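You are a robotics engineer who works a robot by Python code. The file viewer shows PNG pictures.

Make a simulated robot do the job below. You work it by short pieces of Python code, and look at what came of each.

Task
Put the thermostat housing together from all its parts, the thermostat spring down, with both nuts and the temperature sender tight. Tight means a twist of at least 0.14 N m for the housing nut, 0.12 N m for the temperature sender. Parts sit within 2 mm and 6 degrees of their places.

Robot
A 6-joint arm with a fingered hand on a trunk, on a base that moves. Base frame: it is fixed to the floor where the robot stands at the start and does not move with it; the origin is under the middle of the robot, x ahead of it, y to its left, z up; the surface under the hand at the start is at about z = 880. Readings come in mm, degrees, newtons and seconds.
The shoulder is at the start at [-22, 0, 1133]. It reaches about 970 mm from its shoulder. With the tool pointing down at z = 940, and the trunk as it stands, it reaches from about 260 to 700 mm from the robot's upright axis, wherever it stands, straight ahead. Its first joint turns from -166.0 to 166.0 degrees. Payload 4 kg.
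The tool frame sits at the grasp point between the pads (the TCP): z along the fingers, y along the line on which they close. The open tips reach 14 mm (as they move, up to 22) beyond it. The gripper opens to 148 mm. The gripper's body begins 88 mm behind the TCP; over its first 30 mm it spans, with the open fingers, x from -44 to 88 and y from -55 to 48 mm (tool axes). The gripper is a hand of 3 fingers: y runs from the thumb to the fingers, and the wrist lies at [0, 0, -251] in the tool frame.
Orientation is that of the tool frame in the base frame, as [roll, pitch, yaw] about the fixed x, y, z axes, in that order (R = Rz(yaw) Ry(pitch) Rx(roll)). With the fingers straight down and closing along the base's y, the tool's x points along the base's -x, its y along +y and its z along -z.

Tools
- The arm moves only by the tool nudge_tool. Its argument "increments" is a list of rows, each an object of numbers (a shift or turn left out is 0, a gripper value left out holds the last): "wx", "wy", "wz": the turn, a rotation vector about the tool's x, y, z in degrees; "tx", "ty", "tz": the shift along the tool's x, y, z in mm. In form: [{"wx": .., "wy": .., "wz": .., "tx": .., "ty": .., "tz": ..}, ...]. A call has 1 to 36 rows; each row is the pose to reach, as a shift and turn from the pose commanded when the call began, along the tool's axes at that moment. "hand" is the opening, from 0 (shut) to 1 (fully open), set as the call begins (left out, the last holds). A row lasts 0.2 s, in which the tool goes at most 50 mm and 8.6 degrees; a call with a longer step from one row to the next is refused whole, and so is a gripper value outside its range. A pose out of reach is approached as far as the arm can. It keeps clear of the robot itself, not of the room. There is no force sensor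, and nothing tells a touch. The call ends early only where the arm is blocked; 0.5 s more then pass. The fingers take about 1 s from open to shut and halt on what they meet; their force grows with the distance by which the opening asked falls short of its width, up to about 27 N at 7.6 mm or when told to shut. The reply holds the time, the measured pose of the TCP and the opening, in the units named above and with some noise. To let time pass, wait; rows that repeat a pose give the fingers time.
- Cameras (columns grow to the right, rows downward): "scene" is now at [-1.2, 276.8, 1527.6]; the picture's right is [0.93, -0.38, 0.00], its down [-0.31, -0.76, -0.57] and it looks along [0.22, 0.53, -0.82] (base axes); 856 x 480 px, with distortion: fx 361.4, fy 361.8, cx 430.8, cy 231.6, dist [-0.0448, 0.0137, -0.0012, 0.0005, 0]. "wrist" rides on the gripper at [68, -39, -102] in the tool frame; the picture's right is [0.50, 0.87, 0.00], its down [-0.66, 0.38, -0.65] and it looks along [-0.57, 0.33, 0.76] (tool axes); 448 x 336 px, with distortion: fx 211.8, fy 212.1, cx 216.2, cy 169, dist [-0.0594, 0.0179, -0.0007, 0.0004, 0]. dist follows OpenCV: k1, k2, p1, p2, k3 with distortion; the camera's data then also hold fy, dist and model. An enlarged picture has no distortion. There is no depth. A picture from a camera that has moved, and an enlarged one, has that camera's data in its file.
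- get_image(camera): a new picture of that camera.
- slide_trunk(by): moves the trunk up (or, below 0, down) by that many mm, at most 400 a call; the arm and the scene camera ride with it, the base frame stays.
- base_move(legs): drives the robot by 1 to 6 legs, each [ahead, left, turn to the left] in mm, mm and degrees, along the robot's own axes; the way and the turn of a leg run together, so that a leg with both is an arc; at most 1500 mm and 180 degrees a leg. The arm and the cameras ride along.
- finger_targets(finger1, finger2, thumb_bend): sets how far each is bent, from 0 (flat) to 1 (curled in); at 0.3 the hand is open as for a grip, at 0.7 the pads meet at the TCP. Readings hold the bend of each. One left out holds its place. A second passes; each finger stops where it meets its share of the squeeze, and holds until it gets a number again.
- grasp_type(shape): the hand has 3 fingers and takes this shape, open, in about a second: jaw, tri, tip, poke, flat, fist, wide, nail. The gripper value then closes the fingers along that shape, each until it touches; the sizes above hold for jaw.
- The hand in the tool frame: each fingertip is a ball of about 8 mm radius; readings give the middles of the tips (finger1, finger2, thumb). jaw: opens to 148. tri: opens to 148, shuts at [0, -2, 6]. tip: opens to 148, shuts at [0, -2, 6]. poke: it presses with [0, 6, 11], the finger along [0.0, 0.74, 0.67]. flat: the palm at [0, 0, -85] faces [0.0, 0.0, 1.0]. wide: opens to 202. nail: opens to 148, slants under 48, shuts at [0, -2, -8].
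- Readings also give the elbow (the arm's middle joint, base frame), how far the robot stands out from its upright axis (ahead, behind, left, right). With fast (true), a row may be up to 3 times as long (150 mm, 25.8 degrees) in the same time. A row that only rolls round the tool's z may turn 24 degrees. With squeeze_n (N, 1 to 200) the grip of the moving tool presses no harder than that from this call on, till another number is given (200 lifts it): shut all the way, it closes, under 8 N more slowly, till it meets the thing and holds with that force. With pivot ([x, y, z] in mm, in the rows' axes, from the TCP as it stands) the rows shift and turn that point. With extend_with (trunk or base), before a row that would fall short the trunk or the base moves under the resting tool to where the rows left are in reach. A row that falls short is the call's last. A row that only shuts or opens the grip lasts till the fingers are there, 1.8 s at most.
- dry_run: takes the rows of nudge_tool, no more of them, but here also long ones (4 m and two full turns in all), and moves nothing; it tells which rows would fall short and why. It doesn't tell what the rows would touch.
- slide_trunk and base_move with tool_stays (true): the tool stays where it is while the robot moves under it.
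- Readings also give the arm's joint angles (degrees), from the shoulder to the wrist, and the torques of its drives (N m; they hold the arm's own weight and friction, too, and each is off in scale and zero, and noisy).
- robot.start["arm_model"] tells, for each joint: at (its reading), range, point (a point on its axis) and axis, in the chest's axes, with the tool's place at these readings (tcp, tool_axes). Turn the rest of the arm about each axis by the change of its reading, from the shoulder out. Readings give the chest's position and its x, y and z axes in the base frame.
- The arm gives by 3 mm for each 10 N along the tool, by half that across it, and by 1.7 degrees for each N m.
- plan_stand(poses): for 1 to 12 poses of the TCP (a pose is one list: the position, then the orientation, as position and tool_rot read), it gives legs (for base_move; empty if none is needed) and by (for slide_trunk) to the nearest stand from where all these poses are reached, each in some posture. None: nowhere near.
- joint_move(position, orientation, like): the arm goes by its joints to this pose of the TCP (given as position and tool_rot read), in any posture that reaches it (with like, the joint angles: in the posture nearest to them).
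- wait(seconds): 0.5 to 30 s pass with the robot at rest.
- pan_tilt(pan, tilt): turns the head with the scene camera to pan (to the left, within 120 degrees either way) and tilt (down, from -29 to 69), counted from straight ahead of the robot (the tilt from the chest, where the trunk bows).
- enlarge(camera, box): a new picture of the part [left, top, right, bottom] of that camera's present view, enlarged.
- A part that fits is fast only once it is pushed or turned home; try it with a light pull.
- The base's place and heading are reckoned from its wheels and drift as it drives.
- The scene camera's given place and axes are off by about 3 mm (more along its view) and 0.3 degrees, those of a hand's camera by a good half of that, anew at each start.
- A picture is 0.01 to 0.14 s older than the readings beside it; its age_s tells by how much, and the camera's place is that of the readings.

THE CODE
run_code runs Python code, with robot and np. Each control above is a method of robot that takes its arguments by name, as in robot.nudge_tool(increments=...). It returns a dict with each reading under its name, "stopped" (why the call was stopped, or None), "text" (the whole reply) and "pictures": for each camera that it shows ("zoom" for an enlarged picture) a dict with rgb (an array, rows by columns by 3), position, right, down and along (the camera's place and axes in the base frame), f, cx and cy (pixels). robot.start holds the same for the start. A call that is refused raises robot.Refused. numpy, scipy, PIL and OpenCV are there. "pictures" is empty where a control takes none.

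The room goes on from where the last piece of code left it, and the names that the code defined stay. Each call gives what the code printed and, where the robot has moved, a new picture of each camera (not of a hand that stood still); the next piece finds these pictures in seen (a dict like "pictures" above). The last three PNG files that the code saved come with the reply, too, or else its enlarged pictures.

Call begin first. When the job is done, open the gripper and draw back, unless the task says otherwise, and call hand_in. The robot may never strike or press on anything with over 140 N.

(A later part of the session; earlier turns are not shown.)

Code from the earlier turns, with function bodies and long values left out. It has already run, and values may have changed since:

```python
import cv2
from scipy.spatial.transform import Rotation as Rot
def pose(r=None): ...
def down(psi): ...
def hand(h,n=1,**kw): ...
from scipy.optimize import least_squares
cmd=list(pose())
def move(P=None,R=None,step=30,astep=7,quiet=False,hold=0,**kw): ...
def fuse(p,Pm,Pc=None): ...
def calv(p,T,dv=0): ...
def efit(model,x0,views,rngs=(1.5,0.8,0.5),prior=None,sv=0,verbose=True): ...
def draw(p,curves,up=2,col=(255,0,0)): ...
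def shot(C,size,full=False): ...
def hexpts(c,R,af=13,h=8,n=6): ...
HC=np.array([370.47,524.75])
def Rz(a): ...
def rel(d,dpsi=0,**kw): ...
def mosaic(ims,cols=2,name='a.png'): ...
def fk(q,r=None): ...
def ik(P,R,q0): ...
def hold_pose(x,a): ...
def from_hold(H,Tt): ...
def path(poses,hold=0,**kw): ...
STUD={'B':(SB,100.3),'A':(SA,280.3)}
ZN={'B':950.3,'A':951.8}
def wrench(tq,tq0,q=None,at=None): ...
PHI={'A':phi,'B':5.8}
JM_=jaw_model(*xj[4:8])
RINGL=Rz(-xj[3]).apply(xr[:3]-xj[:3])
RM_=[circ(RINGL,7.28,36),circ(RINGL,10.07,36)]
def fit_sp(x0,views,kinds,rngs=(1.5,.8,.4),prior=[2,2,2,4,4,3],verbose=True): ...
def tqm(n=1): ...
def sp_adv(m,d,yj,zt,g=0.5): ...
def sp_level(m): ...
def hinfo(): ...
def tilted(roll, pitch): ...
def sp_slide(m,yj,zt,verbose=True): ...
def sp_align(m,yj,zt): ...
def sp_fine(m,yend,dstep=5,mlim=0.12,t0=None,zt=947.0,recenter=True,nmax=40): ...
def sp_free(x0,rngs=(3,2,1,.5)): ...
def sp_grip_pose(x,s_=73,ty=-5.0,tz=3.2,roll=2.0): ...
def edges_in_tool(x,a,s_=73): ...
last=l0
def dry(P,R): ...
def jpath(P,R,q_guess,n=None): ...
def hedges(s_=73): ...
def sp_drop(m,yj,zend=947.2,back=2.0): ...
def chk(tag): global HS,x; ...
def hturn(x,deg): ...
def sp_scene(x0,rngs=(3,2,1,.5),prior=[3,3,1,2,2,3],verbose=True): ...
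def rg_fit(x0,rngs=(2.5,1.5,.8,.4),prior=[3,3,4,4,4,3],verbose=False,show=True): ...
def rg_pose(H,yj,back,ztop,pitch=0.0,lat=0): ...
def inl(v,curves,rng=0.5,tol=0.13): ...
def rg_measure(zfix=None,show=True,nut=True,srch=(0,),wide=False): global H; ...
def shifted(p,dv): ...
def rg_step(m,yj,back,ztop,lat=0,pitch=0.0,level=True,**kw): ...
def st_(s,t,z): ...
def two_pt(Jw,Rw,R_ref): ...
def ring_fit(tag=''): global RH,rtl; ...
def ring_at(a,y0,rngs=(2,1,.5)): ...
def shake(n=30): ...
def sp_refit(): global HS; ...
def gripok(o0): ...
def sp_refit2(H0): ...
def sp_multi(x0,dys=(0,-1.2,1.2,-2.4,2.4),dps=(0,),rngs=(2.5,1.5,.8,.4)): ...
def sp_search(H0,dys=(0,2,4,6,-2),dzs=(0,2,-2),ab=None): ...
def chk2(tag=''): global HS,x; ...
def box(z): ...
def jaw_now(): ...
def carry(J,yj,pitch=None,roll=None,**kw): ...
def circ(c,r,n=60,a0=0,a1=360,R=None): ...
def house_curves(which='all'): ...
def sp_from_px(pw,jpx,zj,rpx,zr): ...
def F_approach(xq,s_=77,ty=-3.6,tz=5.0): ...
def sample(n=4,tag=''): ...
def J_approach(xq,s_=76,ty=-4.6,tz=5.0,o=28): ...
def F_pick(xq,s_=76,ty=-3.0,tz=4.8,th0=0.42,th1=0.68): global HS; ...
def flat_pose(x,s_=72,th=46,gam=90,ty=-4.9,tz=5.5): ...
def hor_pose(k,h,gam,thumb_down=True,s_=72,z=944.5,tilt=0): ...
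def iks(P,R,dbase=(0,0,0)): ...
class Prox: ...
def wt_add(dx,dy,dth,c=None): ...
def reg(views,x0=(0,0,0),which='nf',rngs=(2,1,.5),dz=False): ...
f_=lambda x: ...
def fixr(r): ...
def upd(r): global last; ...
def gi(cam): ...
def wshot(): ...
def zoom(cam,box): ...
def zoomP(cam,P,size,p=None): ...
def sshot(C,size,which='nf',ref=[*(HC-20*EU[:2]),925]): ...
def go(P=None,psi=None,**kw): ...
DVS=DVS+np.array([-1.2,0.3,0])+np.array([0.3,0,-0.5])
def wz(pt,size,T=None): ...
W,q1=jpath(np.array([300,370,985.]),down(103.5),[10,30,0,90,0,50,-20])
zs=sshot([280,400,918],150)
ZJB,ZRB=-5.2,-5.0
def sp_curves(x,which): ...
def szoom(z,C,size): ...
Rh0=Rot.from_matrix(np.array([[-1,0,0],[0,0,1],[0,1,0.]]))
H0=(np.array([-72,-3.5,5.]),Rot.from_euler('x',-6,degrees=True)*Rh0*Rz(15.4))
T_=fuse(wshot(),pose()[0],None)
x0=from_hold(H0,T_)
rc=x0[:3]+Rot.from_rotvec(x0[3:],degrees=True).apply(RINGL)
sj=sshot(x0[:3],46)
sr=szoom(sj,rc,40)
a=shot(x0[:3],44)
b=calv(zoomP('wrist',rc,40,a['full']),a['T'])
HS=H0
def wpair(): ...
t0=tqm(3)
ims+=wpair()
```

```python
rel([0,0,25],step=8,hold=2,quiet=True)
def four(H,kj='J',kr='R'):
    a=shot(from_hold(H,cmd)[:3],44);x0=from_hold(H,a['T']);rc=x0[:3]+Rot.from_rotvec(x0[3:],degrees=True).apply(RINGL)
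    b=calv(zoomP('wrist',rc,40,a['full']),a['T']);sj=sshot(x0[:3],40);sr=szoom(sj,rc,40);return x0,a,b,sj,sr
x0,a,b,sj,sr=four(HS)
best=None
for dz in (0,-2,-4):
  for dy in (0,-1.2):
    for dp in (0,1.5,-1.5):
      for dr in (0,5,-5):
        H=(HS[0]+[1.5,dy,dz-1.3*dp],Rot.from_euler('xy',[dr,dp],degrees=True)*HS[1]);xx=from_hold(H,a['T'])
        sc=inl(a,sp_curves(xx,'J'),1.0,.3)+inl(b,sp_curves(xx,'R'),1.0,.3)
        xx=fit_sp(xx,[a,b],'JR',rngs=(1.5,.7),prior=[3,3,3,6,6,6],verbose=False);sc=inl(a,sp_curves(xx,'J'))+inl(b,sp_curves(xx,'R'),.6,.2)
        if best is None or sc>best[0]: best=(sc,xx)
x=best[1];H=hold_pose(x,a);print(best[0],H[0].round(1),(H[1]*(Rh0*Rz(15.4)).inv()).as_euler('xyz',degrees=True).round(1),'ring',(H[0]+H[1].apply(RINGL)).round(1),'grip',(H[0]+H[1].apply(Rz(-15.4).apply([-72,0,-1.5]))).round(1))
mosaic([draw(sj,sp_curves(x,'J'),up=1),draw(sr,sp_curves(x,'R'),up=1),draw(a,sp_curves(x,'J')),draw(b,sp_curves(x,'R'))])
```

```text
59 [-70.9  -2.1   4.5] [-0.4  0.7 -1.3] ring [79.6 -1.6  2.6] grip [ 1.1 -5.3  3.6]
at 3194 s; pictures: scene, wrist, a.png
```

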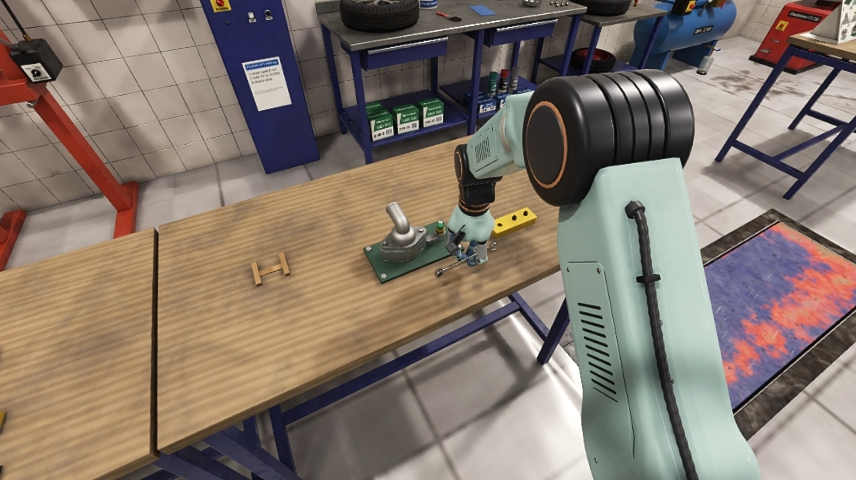

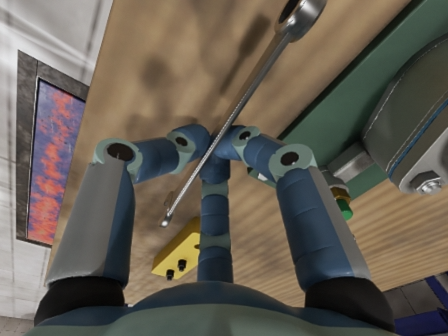

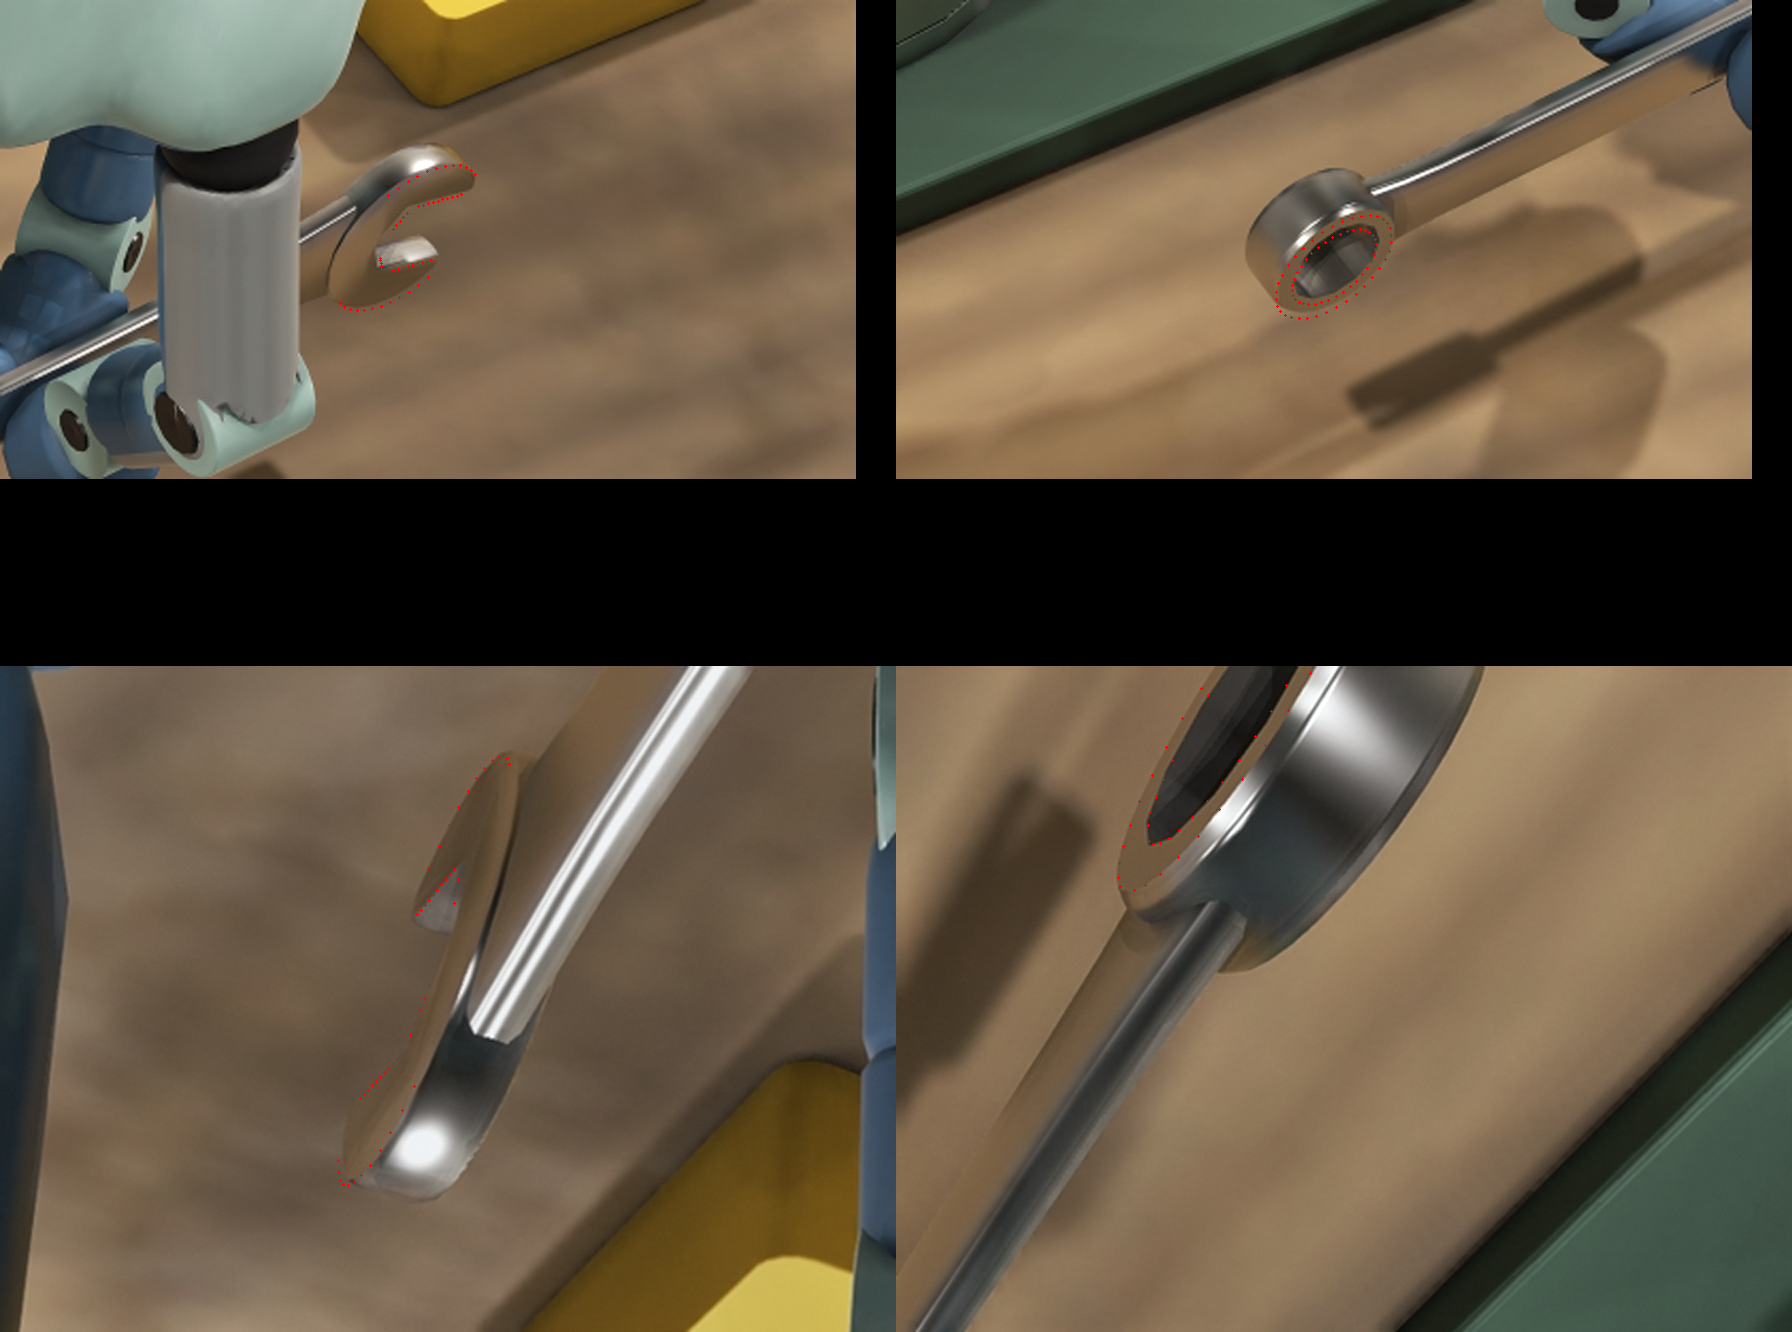

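```python
HS=H
KP={'thumb':([0,-13,4],9),'thj':([0,-27,-15],10),'thk':([0,-46,-44],11),'thb':([0,-40,-88],14),'f1':([6,2,5],9),'f2':([-6,2,5],9),'f1j':([22,12,-15],10),'f2j':([-22,12,-15],10),'f1k':([40,23,-44],11),'f2k':([-40,23,-44],11),'cam':([70,-40,-104],17),'body':([0,0,-112],50),'flange':([0,0,-165],42),'box':([0,0,-205],55),'wrist':([0,0,-251],55)}
def obst(X):
    """distance of a point to bench, plate, housing, sender, rack"""
    X=np.array(X,float);u=Rz(100.3).apply([1,0,0]);n=np.array([u[1],-u[0],0]);r=X-[HC[0],HC[1],0];a_,b_=r@u,r@n
    def boxd(da,db,top): return float(np.linalg.norm([max(da,0),max(db,0),max(X[2]-top,0)]))
    D={'bench':boxd(199-0.18*(X[1]-350)-X[0],0,881),'plate':boxd(abs(a_+24)-109.5,abs(b_)-58,890.5)}
    t=np.clip(abs(a_),0,45);D['house']=boxd(np.hypot(abs(a_)-t,b_)-(37-t/45*22),0,941)
    D['dome']=boxd(np.hypot(a_,b_)-28.7,0,966);D['tube']=boxd(np.hypot(a_,b_-np.clip(b_,0,40))-18,0,1012)
    D['sender']=min(boxd(np.hypot(X[0]-387.9,X[1]-428.7)-14,0,918),boxd(np.hypot(X[0]-387.9,X[1]-428.7)-10,0,937))
    rr=X-[373.8,272.5,0];D['rack']=min(boxd(abs(rr@u+36)-62,abs(rr@n)-25,902),boxd(abs(rr@u+60)-25,abs(rr@n)-6,917))
    D['H']=boxd(abs(X[0]-380)-70,abs(X[1]-815)-70,897)
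    return D
def clear(P,R,sp=True,show=3):
    out=[]
    pts=[(k_,P+R.apply(p),r_) for k_,(p,r_) in KP.items()]
    if sp: pts+=[('sp%d'%s_,P+R.apply(HS[0]+HS[1].apply(Rz(-15.4).apply([-s_,0,-2]))),r_) for s_,r_ in ((0,15),(35,7),(110,7),(150,12))][(1 if sp==2 else 0):]
    for k_,X,r_ in pts:
        for o,d in obst(X).items(): out.append((round(d-r_,1),k_,o))
    return sorted(out)[:show]
def spose(k,yj,back=0,zt=947.0,lat=0,H=None):
    H=H or HS;S=STUD[k][0];R=Rz(yj)*H[1].inv();J=np.array([S[0],S[1],zt])+Rz(yj).apply([-back,lat,0]);return J-R.apply(H[0]),R
k='B';S=STUD[k][0];print(PHI)
for yj in (-24.2,-40,-55):
    Pb,Rb=spose('B',yj);print(yj,Pb.round(),clear(Pb,Rb,2,5),[q.round().astype(int).tolist() for q in iks(Pb,Rb)])
Pm,Rm=spose('B',-24.2,back=50,zt=1030);Pm=Pm+[-20,-40,0]
rel([-20,20,90],step=15,quiet=True)
W,q1=jpath(Pm,Rm,[0,50,0,115,-60,-85,0]);print(q1.round())
for w in W[::3]: print(w[0].round(),clear(*w,show=1))
```

```text
{'A': np.float64(35.00234794473741), 'B': 5.8}
-24.2 [306. 611. 951.] [(13.2, 'thk', 'bench'), (13.4, 'sp35', 'house'), (15.2, 'cam', 'bench'), (16.5, 'thb', 'bench'), (16.7, 'box', 'bench')] [[5, 52, 0, 115, -54, -87, 6], [5, 52, 0, 115, 126, 87, -174]]
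-40 [319. 625. 951.] [(11.1, 'thk', 'plate'), (13.2, 'thk', 'bench'), (13.4, 'sp35', 'house'), (15.2, 'cam', 'bench'), (16.5, 'thb', 'bench')] [[-4, 52, 0, 121, -30, -89, 1], [-4, 52, 0, 121, 150, 89, -179]]
-55 [335. 635. 951.] [(13.2, 'thk', 'bench'), (13.4, 'sp35', 'house'), (15.2, 'cam', 'bench'), (16.5, 'thb', 'bench'), (16.6, 'thk', 'plate')] [[-14, 52, 0, 121, -5, -89, 0]]
[  9.  37.   0. 132. -58. -88.   6.]
[ 268.  413. 1009.] [(92.4, 'f1k', 'tube')]
[291. 395. 989.] [(79.6, 'sp150', 'dome')]
[313. 383. 973.] [(60.2, 'sp150', 'bench')]
[333. 379. 962.] [(38.7, 'sp150', 'plate')]
[349. 384. 954.] [(23.5, 'sp150', 'plate')]
[360. 397. 950.] [(16.4, 'sp150', 'plate')]
[366. 417. 949.] [(3.7, 'f1', 'sender')]
[365. 444. 950.] [(0.3, 'sp150', 'house')]
[356. 474. 956.] [(0.1, 'sp110', 'house')]
[339. 506. 965.] [(-6.6, 'f2', 'dome')]
[316. 537. 980.] [(7.7, 'sp35', 'dome')]
[ 286.  565. 1000.] [(1.5, 'sp0', 'tube')]
[ 252.  586. 1024.] [(33.1, 'sp0', 'tube')]
at 3196 s; pictures: scene, wrist
```

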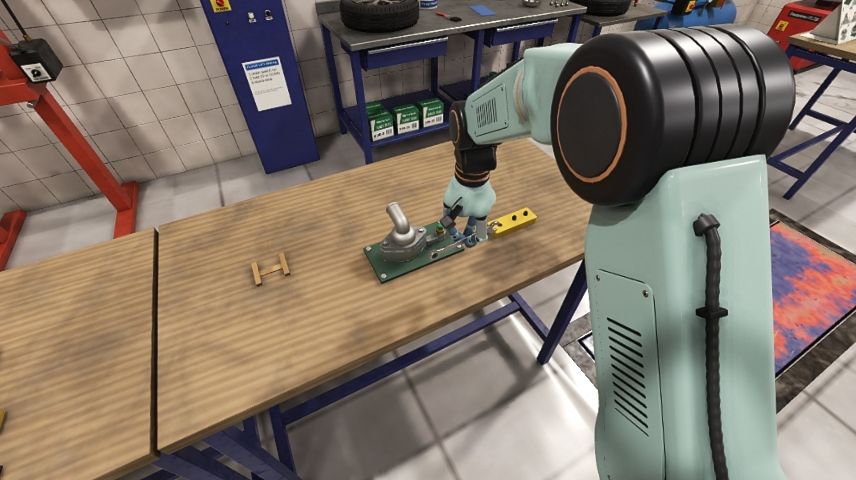

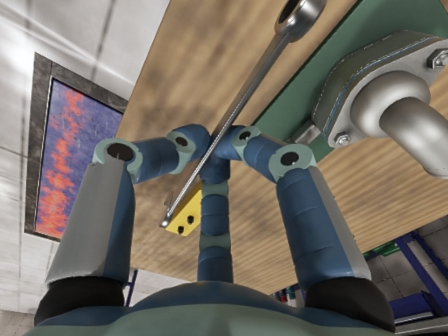

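```python
def lin(P0,R0,P1,R1,step=20,astep=6):
    rv=(R1*R0.inv()).as_rotvec();n=int(max(1,np.ceil(np.linalg.norm(P1-P0)/step),np.ceil(np.degrees(np.linalg.norm(rv))/astep)))
    return [(P0+(P1-P0)*t,Rot.from_rotvec(rv*t)*R0) for t in np.linspace(0,1,n+1)[1:]]
def wcheck(W,sp=True,q=None):
    q=np.array(last['joint angles'] if q is None else q,float);worst=(999,);Q=[]
    for P_,R_ in W:
        c=clear(P_,R_,sp,1)[0];worst=min(worst,c+(P_.round().tolist(),));q,cst=ik(P_,R_,q);Q.append(q)
    Q=np.array(Q);print('worst',worst,'q min',Q.min(0).round(),'max',Q.max(0).round(),'min TCP x',min(w[0][0] for w in W).round());return worst[0],q
move([280,400,1050],None,step=15,quiet=True)
Ra=Rz(-56)*Rm;Pa=np.array([300,400,1050.])
W1,q1=jpath(Pa,Ra,[5,45,0,125,0,-85,0]);print(q1.round());wcheck(W1)
Pb,Rb=spose('B',-24.2,back=40,zt=965)
Pc=np.array([255,520,1050.]);Pd=np.array([Pb[0]-10,Pb[1]-5,1020.])
W2=lin(Pa,Ra,Pc,Rz(-20)*Rb)+lin(Pc,Rz(-20)*Rb,Pd,Rb)+lin(Pd,Rb,Pb,Rb,step=10);wcheck(W2,q=q1)
print(np.array([w[0] for w in W1]).round()[::3].tolist())
```

```text
[  5.  33.   0. 138.   2. -87.   2.]
worst (-5.6, 'sp150', 'house', [370.0, 391.0, 963.0]) q min [  5.  25.   0.  88.   0. -87. -19.] max [  6.  33.   0. 138.   2.  58.   2.] min TCP x 287.0
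worst (18.3, 'sp0', 'house', [269.0, 628.0, 969.0]) q min [  3.  33.   0. 123. -53. -90.   2.] max [ 11.  49.   0. 140.  -5. -87.   6.] min TCP x 255.0
[[287.0, 399.0, 1041.0], [308.0, 397.0, 1017.0], [326.0, 396.0, 998.0], [341.0, 394.0, 982.0], [354.0, 393.0, 972.0], [363.0, 392.0, 965.0], [369.0, 391.0, 963.0], [371.0, 391.0, 965.0], [369.0, 392.0, 971.0], [363.0, 392.0, 980.0], [353.0, 393.0, 993.0], [339.0, 395.0, 1010.0], [322.0, 397.0, 1029.0], [300.0, 400.0, 1050.0]]
at 3197 s; pictures: scene, wrist
```

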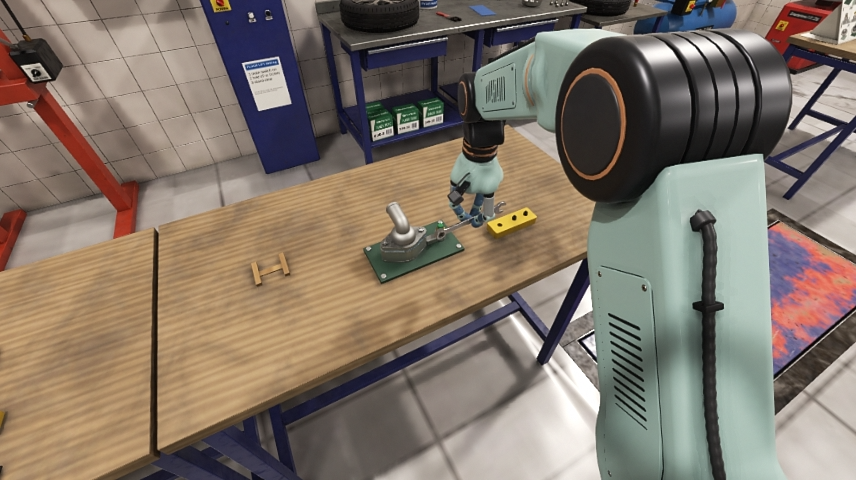

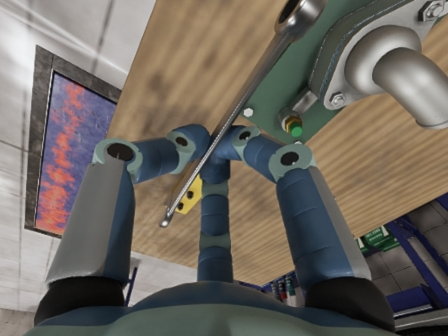

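```python
def hpath(P1,R1,q_guess,n=None):
    q0=np.array(last['joint angles'],float);q1,c=ik(P1,R1,q_guess);assert c<1e-6 and abs(q1[6])<168,q1
    P0,R0=fk(q0);dP0=cmd[0]-P0;dR0=(cmd[1]*R0.inv()).as_rotvec();n=n or int(np.ceil(np.abs(q1-q0).max()/4))+2;W=[];q=q0.copy()
    for t in np.linspace(0,1,n+1)[1:]:
        q[4:]=q0[4:]+(q1-q0)[4:]*t;Pt=P0+(P1-P0)*t
        def f(y):
            q_=q.copy();q_[[0,1,3]]=y;return fk(q_)[0]-Pt
        s=least_squares(f,q[[0,1,3]]);assert s.cost<1e-4;q[[0,1,3]]=s.x;p,r=fk(q);W.append((p+dP0*(1-t),Rot.from_rotvec(dR0*(1-t))*r))
    return W,q1
W1,q1=hpath(Pa,Ra,[5,45,0,125,0,-85,0]);w_,q_=wcheck(W1);assert w_>30
path(W1,hold=2);print(last['joint angles'],last['position'],last['fingertips'],last['opening'])
```

```text
worst (53.6, 'sp150', 'tube', [300.0, 400.0, 1050.0]) q min [  5.  10.   0.  89.   0. -87. -19.] max [  6.  33.   0. 139.   2.  58.   2.] min TCP x 280.0
[5.5, 33.6, 0.0, 137.2, 1.2, -87.8, 1.9] [301.34, 399.1, 1048.9] [[5.4, 1.8, 5.0], [-4.5, 2.0, 5.5], [0.4, -11.9, 3.7]] 6.8
at 3205 s; pictures: scene, wrist
```

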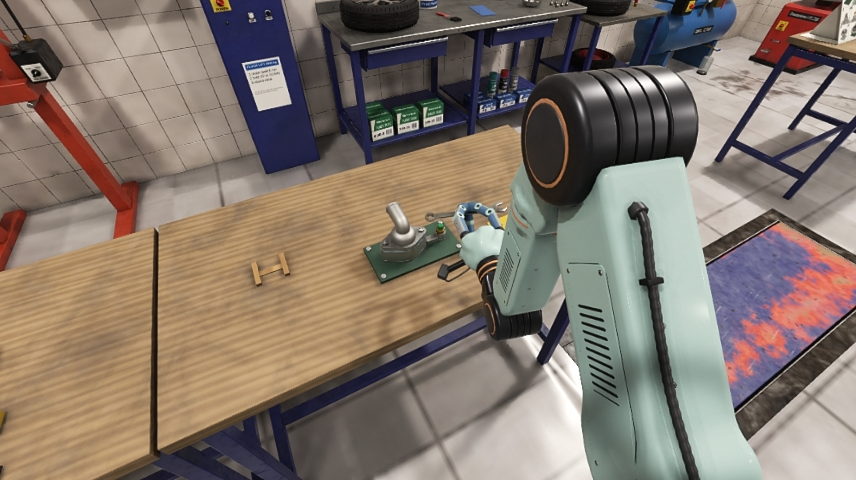

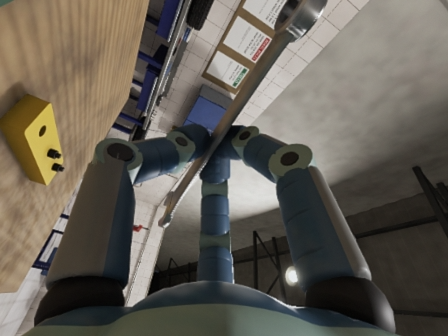

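```python
path(W2,hold=2);print(last['joint angles'],last['position'],cmd[0],last['fingertips'],last['opening'])
zs=sshot([270,570,940],260)
mosaic([cv2.resize(zs['rgb'],None,fx=1.8,fy=1.8),cv2.resize(wshot()['rgb'],None,fx=2,fy=2)],cols=1)
```

```text
[3.2, 48.5, 0.0, 122.7, -52.6, -88.9, 2.9] [272.19, 627.36, 969.0] [269.07 627.84 968.82] [[5.4, 1.8, 5.0], [-4.5, 2.0, 5.5], [0.4, -11.9, 3.7]] 6.8
at 3210 s; pictures: scene, wrist, a.png
```

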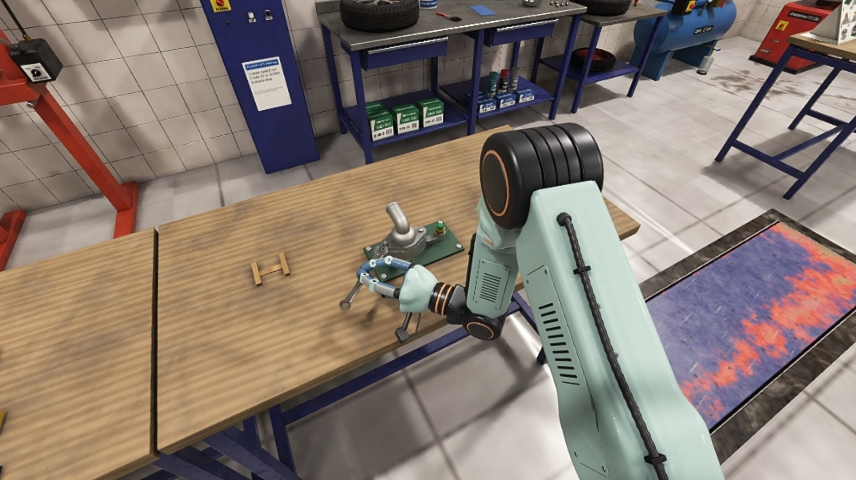

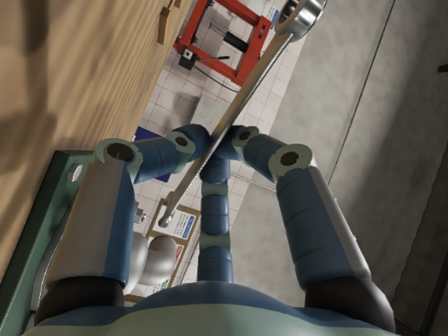

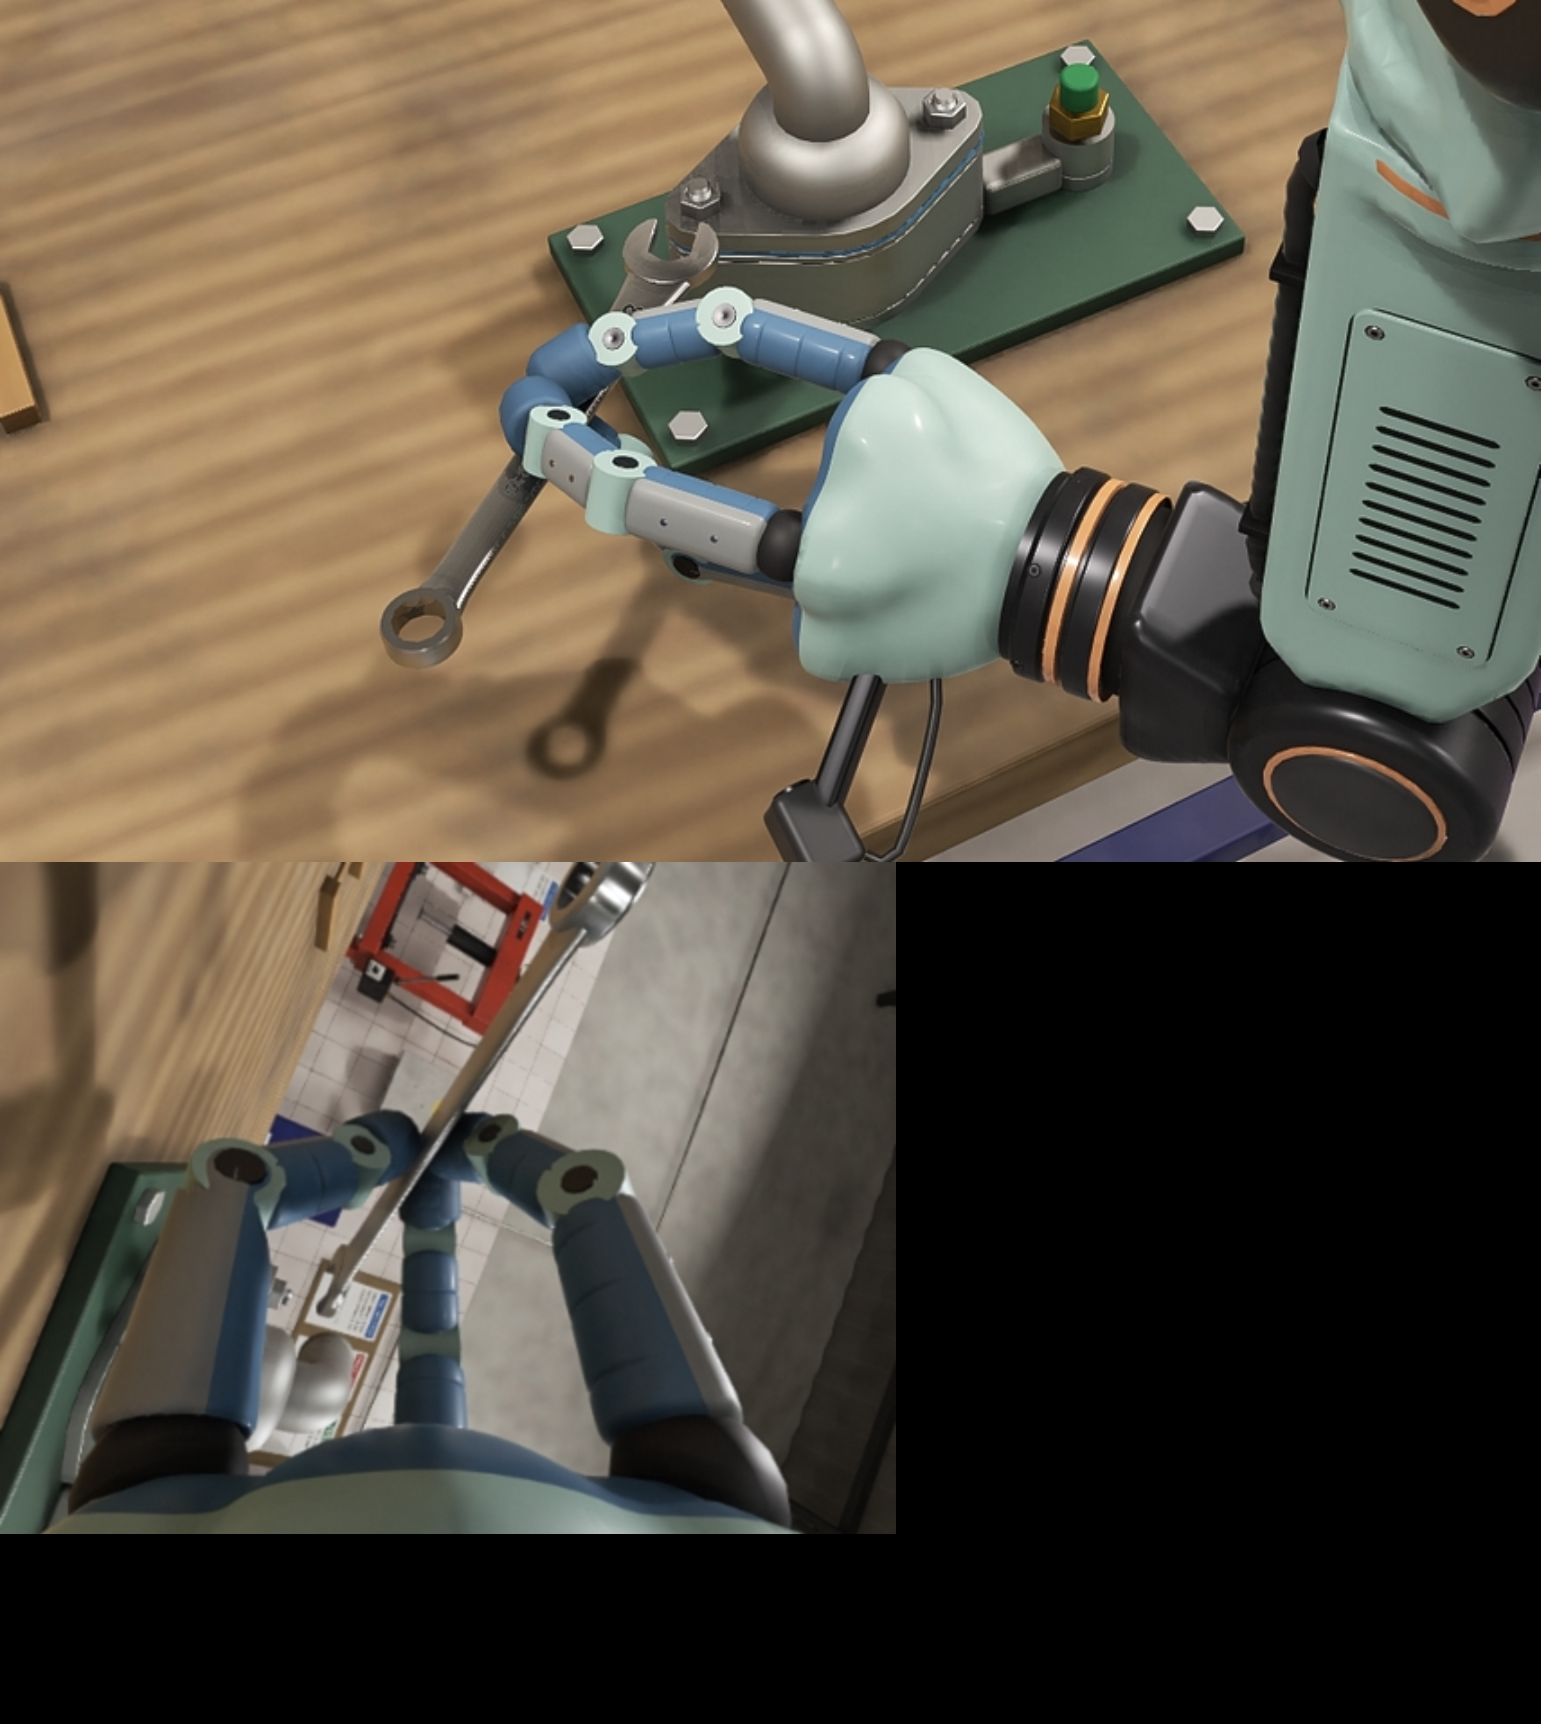

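```python
Tn_=fuse(wshot(),pose()[0],None);print(Tn_[0]-cmd[0],(Tn_[1]*cmd[1].inv()).as_rotvec(degrees=True));cmd[0]=Tn_[0].copy()
print(ZN)
Pb,Rb=spose('B',-24.2,back=27,zt=951);assert clear(Pb,Rb)[0][0]>0 or print(clear(Pb,Rb)) is None
move(Pb,Rb,step=4,hold=2);print(last['fingertips'])
x0,a,b,sj,sr=four(HS)
def nutc(k,ang=None,z=None):
    S=STUD[k][0];P_,T_=hexpts([S[0],S[1],ZN[k] if z is None else z],Rz(PHI[k] if ang is None else ang),13.0,n=4)[:2];return [(P_,T_,0,'g'),(*circ(S,2.95,16),-1,'g')]
mosaic([draw(sj,sp_curves(x0,'j')+nutc('B'),up=1),draw(sr,sp_curves(x0,'r'),up=1),draw(a,sp_curves(x0,'J')+nutc('B')),draw(b,sp_curves(x0,'R'))])
```

```text
[ 1.62 -1.05 -1.03] [ 0.02 -0.07  0.09]
{'B': np.float64(946.6780728216554), 'A': 946.95}
[(-0.6, 'sp0', 'house'), (17.2, 'thk', 'bench'), (19.2, 'cam', 'bench')]
t 3211.2 pos [281.46, 623.98, 955.7] rot [90.3, -1.3, 139.71] err [0.53 1.47 0.88] [ 0.08 -0.11  0.06] open 6.8 stop None []
[[5.4, 1.8, 5.0], [-4.5, 2.0, 5.5], [0.4, -11.9, 3.7]]
at 3211 s; pictures: scene, wrist, a.png
```

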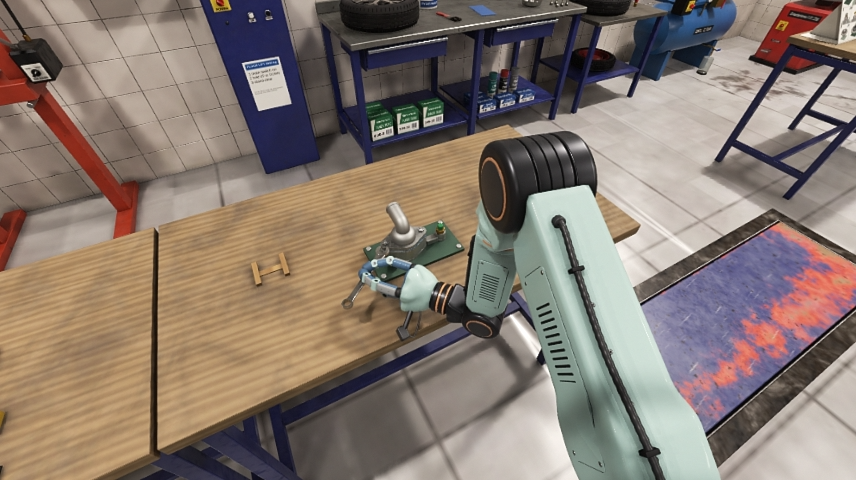

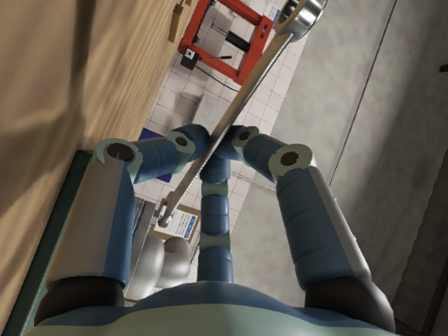

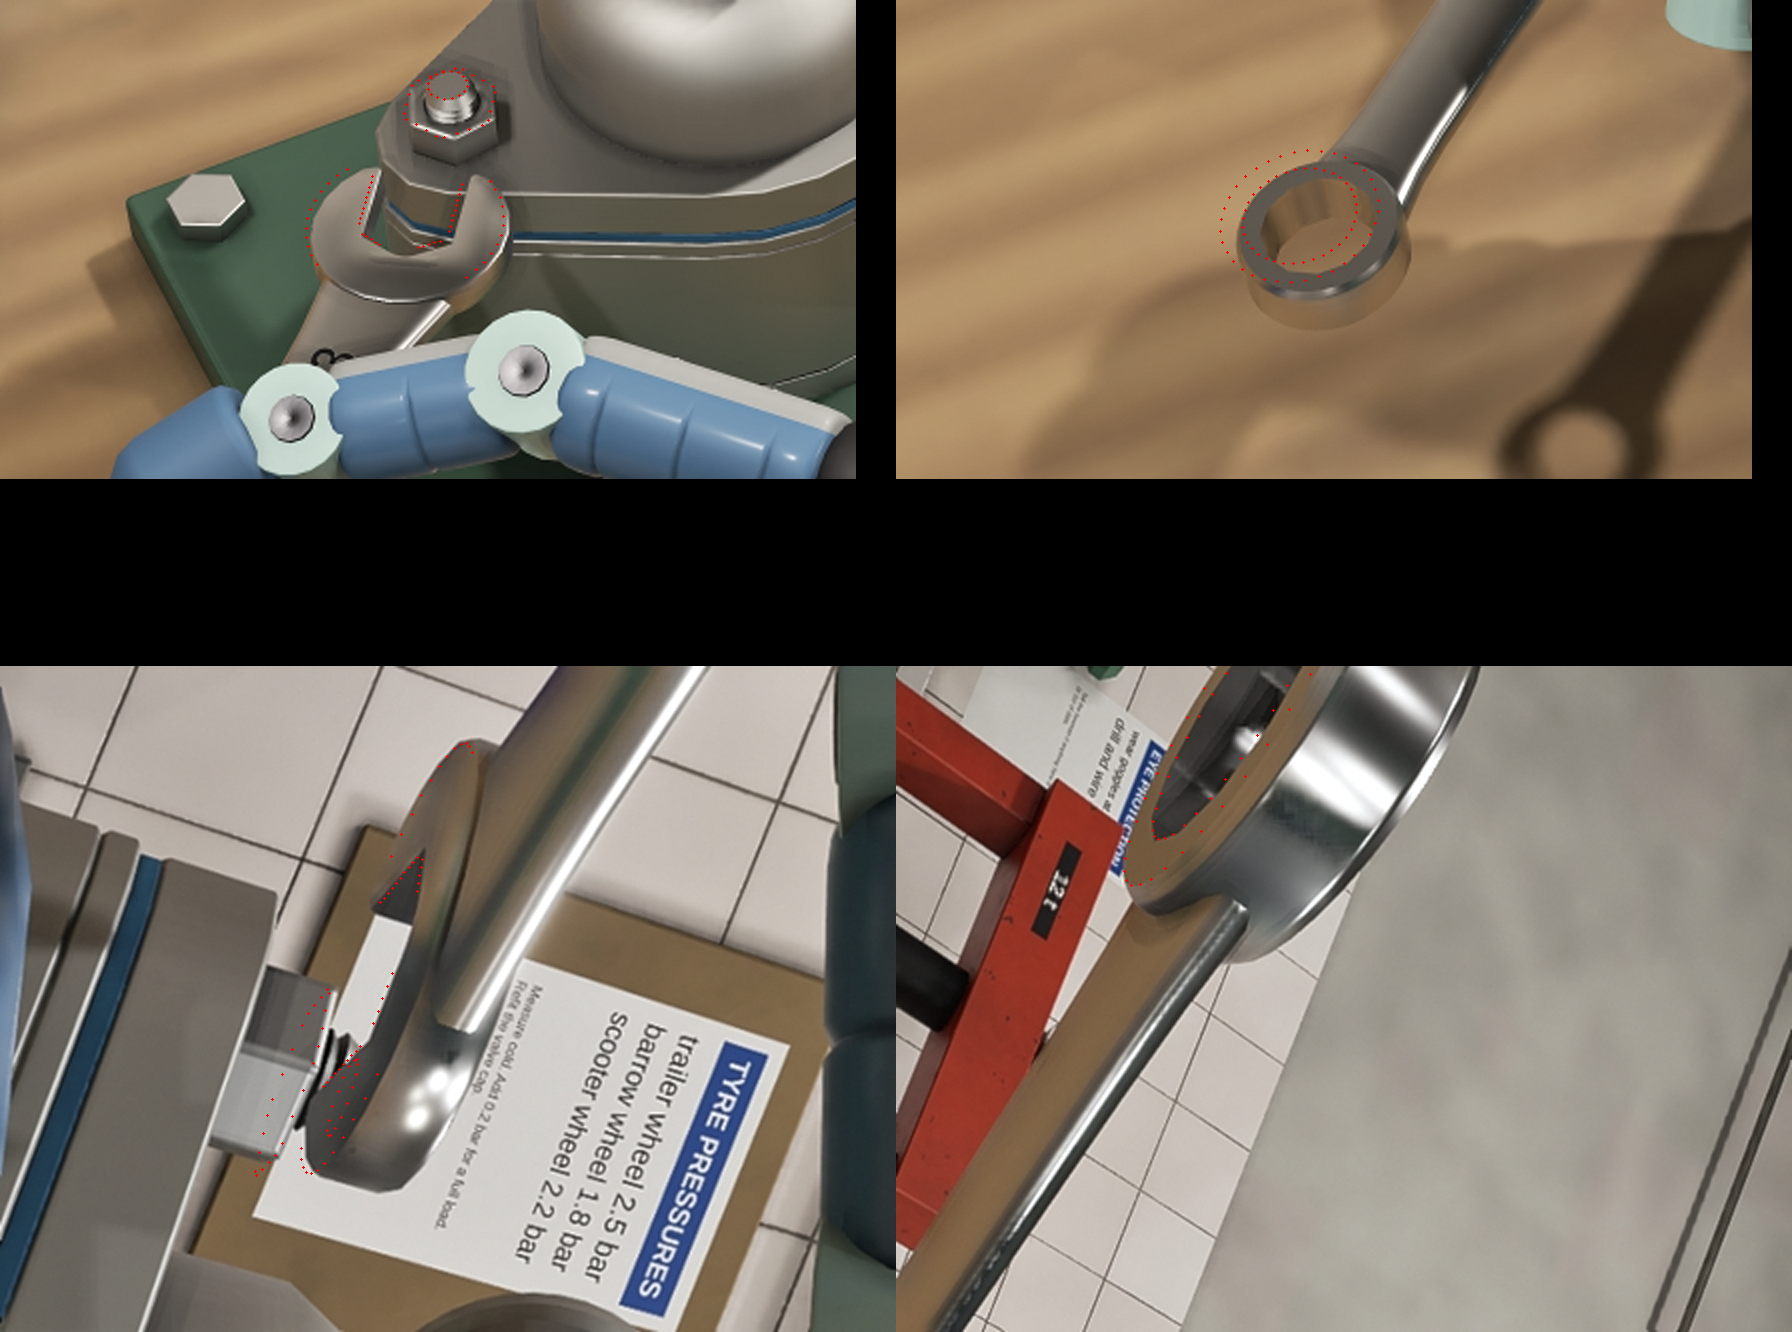

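```python
def nut_side(k,cam):
    """near top edges and upright outline of the nut, as seen from low down"""
    S=STUD[k][0];ang=PHI[k];V=np.array([[S[0],S[1],0]+Rz(ang+30+60*i).apply([7.4,0,0]) for i in range(6)]);v=np.array([S[0],S[1],0])-np.r_[cam[:2],0];v/=np.linalg.norm(v);n=np.array([-v[1],v[0],0]);c=[]
    for i in range(6):
        A_,B_=V[i],V[(i+1)%6];m_=(A_+B_)/2-[S[0],S[1],0]
        if m_@v<-1.5: c.append((np.array([A_+(B_-A_)*t+[0,0,ZN[k]-0.15] for t in np.linspace(.1,.9,7)]),np.tile((B_-A_)/7.4,(7,1)),0,'g'))
    for j in (np.argmax(V@n),np.argmin(V@n)): c.append((np.array([V[j]+[0,0,z_] for z_ in np.linspace(943.3,946,6)]),np.tile([0,0,1.],(6,1)),0,'g'))
    return c,n
WZ={'dz':0.0}
def hz_measure(k,side=False,srch=(0,),show=True,wide=False,nutfit=True):
    global HS
    S=STUD[k][0]
    a=shot(from_hold(HS,cmd)[:3],44);x0=from_hold(HS,a['T']);b=calv(zoomP('wrist',x0[:3]+Rot.from_rotvec(x0[3:],degrees=True).apply(RINGL),40,a['full']),a['T'])
    xw=fit_sp(x0,[a,b],'JR',rngs=(1.2,.6,.4),prior=[.7,.7,.7,1.5,1.5,1.5],verbose=False);nw=(inl(a,sp_curves(xw,'J')),inl(b,sp_curves(xw,'R'),.6,.2));cw=sp_curves(xw,'J')
    if side:
        cs,n=nut_side(k,a['position']);best=None
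        for d0 in ((0,0),(1.5,0),(-1.5,0),(3,0),(-3,0),(1.5,1),(-1.5,1),(1.5,-1),(-1.5,-1),(0,1),(0,-1)):
            mv=lambda y:[(P+y[0]*n+[0,0,y[1]],T_,p_,m_) for P,T_,p_,m_ in cs]
            d,_=efit(lambda y,vi:mv(y),d0,[a],rngs=(1,.5),prior=[2,1],verbose=False);sc=inl(a,mv(d),.5,.15)
            if best is None or sc>best[0]: best=(sc,d,mv(d))
        WZ['dz']=best[1][1];cw=cw+best[2];print('   side',best[0],best[1].round(2))
    zj=xw[2]-WZ['dz']
    C=(xw[:3]+np.array([S[0],S[1],946]))/2;j=sshot(C,50);U,V=np.array(j['right']),np.array(j['down']);best=None
    for da in srch:
      for du,dw in ((0,0),(.6,0),(-.6,0),(0,.6),(0,-.6)):
        mv=lambda y:[(P-y[0]*U-y[1]*V,T_,p_,m_) for P,T_,p_,m_ in (nutc(k,y[2]) if nutfit else nutc(k)[1:])]
        d,_=efit(lambda y,vi:mv(y),[du,dw,PHI[k]+da],[j],rngs=(0.7,.4,.25),prior=[1,1,10],verbose=False);sc=inl(j,mv(d),.4,.1)-np.hypot(*d[:2])
        if best is None or sc>best[0]: best=(sc,d)
    dv=best[1][0]*U+best[1][1]*V;ssc=best[0];ang=best[1][2]%60;sr=shifted(szoom(j,xw[:3]+Rot.from_rotvec(xw[3:],degrees=True).apply(RINGL),40),dv);j=shifted(j,dv)
    Rw=Rot.from_rotvec(xw[3:],degrees=True);full=lambda y:np.r_[y[0],y[1],zj,(Rz(y[2])*Rw).as_rotvec(degrees=True)]
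    off=WZ.get('off',np.zeros(3));best=None
    for dx,dy in [(0,0),(1.2,0),(-1.2,0),(0,1.2),(0,-1.2)]+([(2.5,0),(-2.5,0),(0,2.5),(0,-2.5),(2,2),(-2,2),(2,-2),(-2,-2)] if wide else []):
        y,_=efit(lambda y,vi:sp_curves(full(y),'j'),[xw[0]+off[0]+dx,xw[1]+off[1]+dy,off[2]],[j],rngs=(1.0,.5,.3),prior=[3,3,.7],verbose=False);sc=inl(j,sp_curves(full(y),'j'),.5,.15)
        if best is None or sc>best[0]: best=(sc,y)
    y=best[1];nj=best[0];br=None
    for dyaw in (0,.6,-.6,1.2,-1.2,1.8,-1.8):
        mv=lambda q:[(P+Rw.apply([q[1],0,q[2]]),T_,p_,m_) for P,T_,p_,m_ in sp_curves(full([y[0],y[1],q[0]]),'r')]
        q,_=efit(lambda q,vi:mv(q),[off[2]+dyaw,0,0],[sr],rngs=(1.2,.6),prior=[2,.7,1],verbose=False);sc=inl(sr,mv(q),.5,.2)
        if br is None or sc>br[0]: br=(sc,q,mv(q))
    if br[0]>=20:
        y,_=efit(lambda y,vi:sp_curves(full(y),'j'),[y[0],y[1],br[1][0]],[j],rngs=(.5,.3),prior=[3,3,.05],verbose=False)
    x=full(y);WZ['off']=np.array([y[0]-xw[0],y[1]-xw[1],y[2]])
    if nw[0]+nw[1]>=30: HS=hold_pose(xw,a)
    e=Rot.from_rotvec(x[3:],degrees=True).as_euler('xyz',degrees=True);rl=Rz(-e[2]).apply(x[:3]-[S[0],S[1],0]);G=HS[0]+HS[1].apply(Rz(-15.4).apply([-72,0,-1.5]))
    if show: print('jaw',rl.round(2),'rpy',e.round(1),'| nut',round(ang,1),'| sc',round(ssc),nj,br[0],nw,'off',WZ['off'].round(1),'| tool jaw',HS[0].round(1),'grip',G.round(1),last['opening'])
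    ims=[draw(j,sp_curves(x,'j')+nutc(k,ang),up=2)[140:820,400:1310],draw(a,cw),draw(sr,br[2],up=1),draw(b,sp_curves(xw,'R'),up=1)]
    return dict(x=x,e=e,rl=rl,ang=ang,ims=ims,nj=nj,nw=nw,ssc=ssc,j=j,a=a)
m=hz_measure('B',side=True,wide=True);m=hz_measure('B',side=True);mosaic(m['ims'])
```

```text
side 18 [-0.09  0.56]
jaw [-27.5    0.31 950.48] rpy [ -1.    0.3 -23.4] | nut 17.2 | sc 19 46 52 (41, 28) off [-0.7 -0.6  1.1] | tool jaw [-70.8  -2.    4.9] grip [ 1.1 -5.1  4.3] 6.8
   side 18 [-0.04  0.55]
jaw [-27.51   0.31 950.49] rpy [ -1.1   0.3 -23.4] | nut 17.2 | sc 18 48 51 (41, 30) off [-0.7 -0.6  1.1] | tool jaw [-70.9  -2.    4.9] grip [ 1.1 -5.1  4.4] 6.8
at 3211 s; pictures: a.png
```

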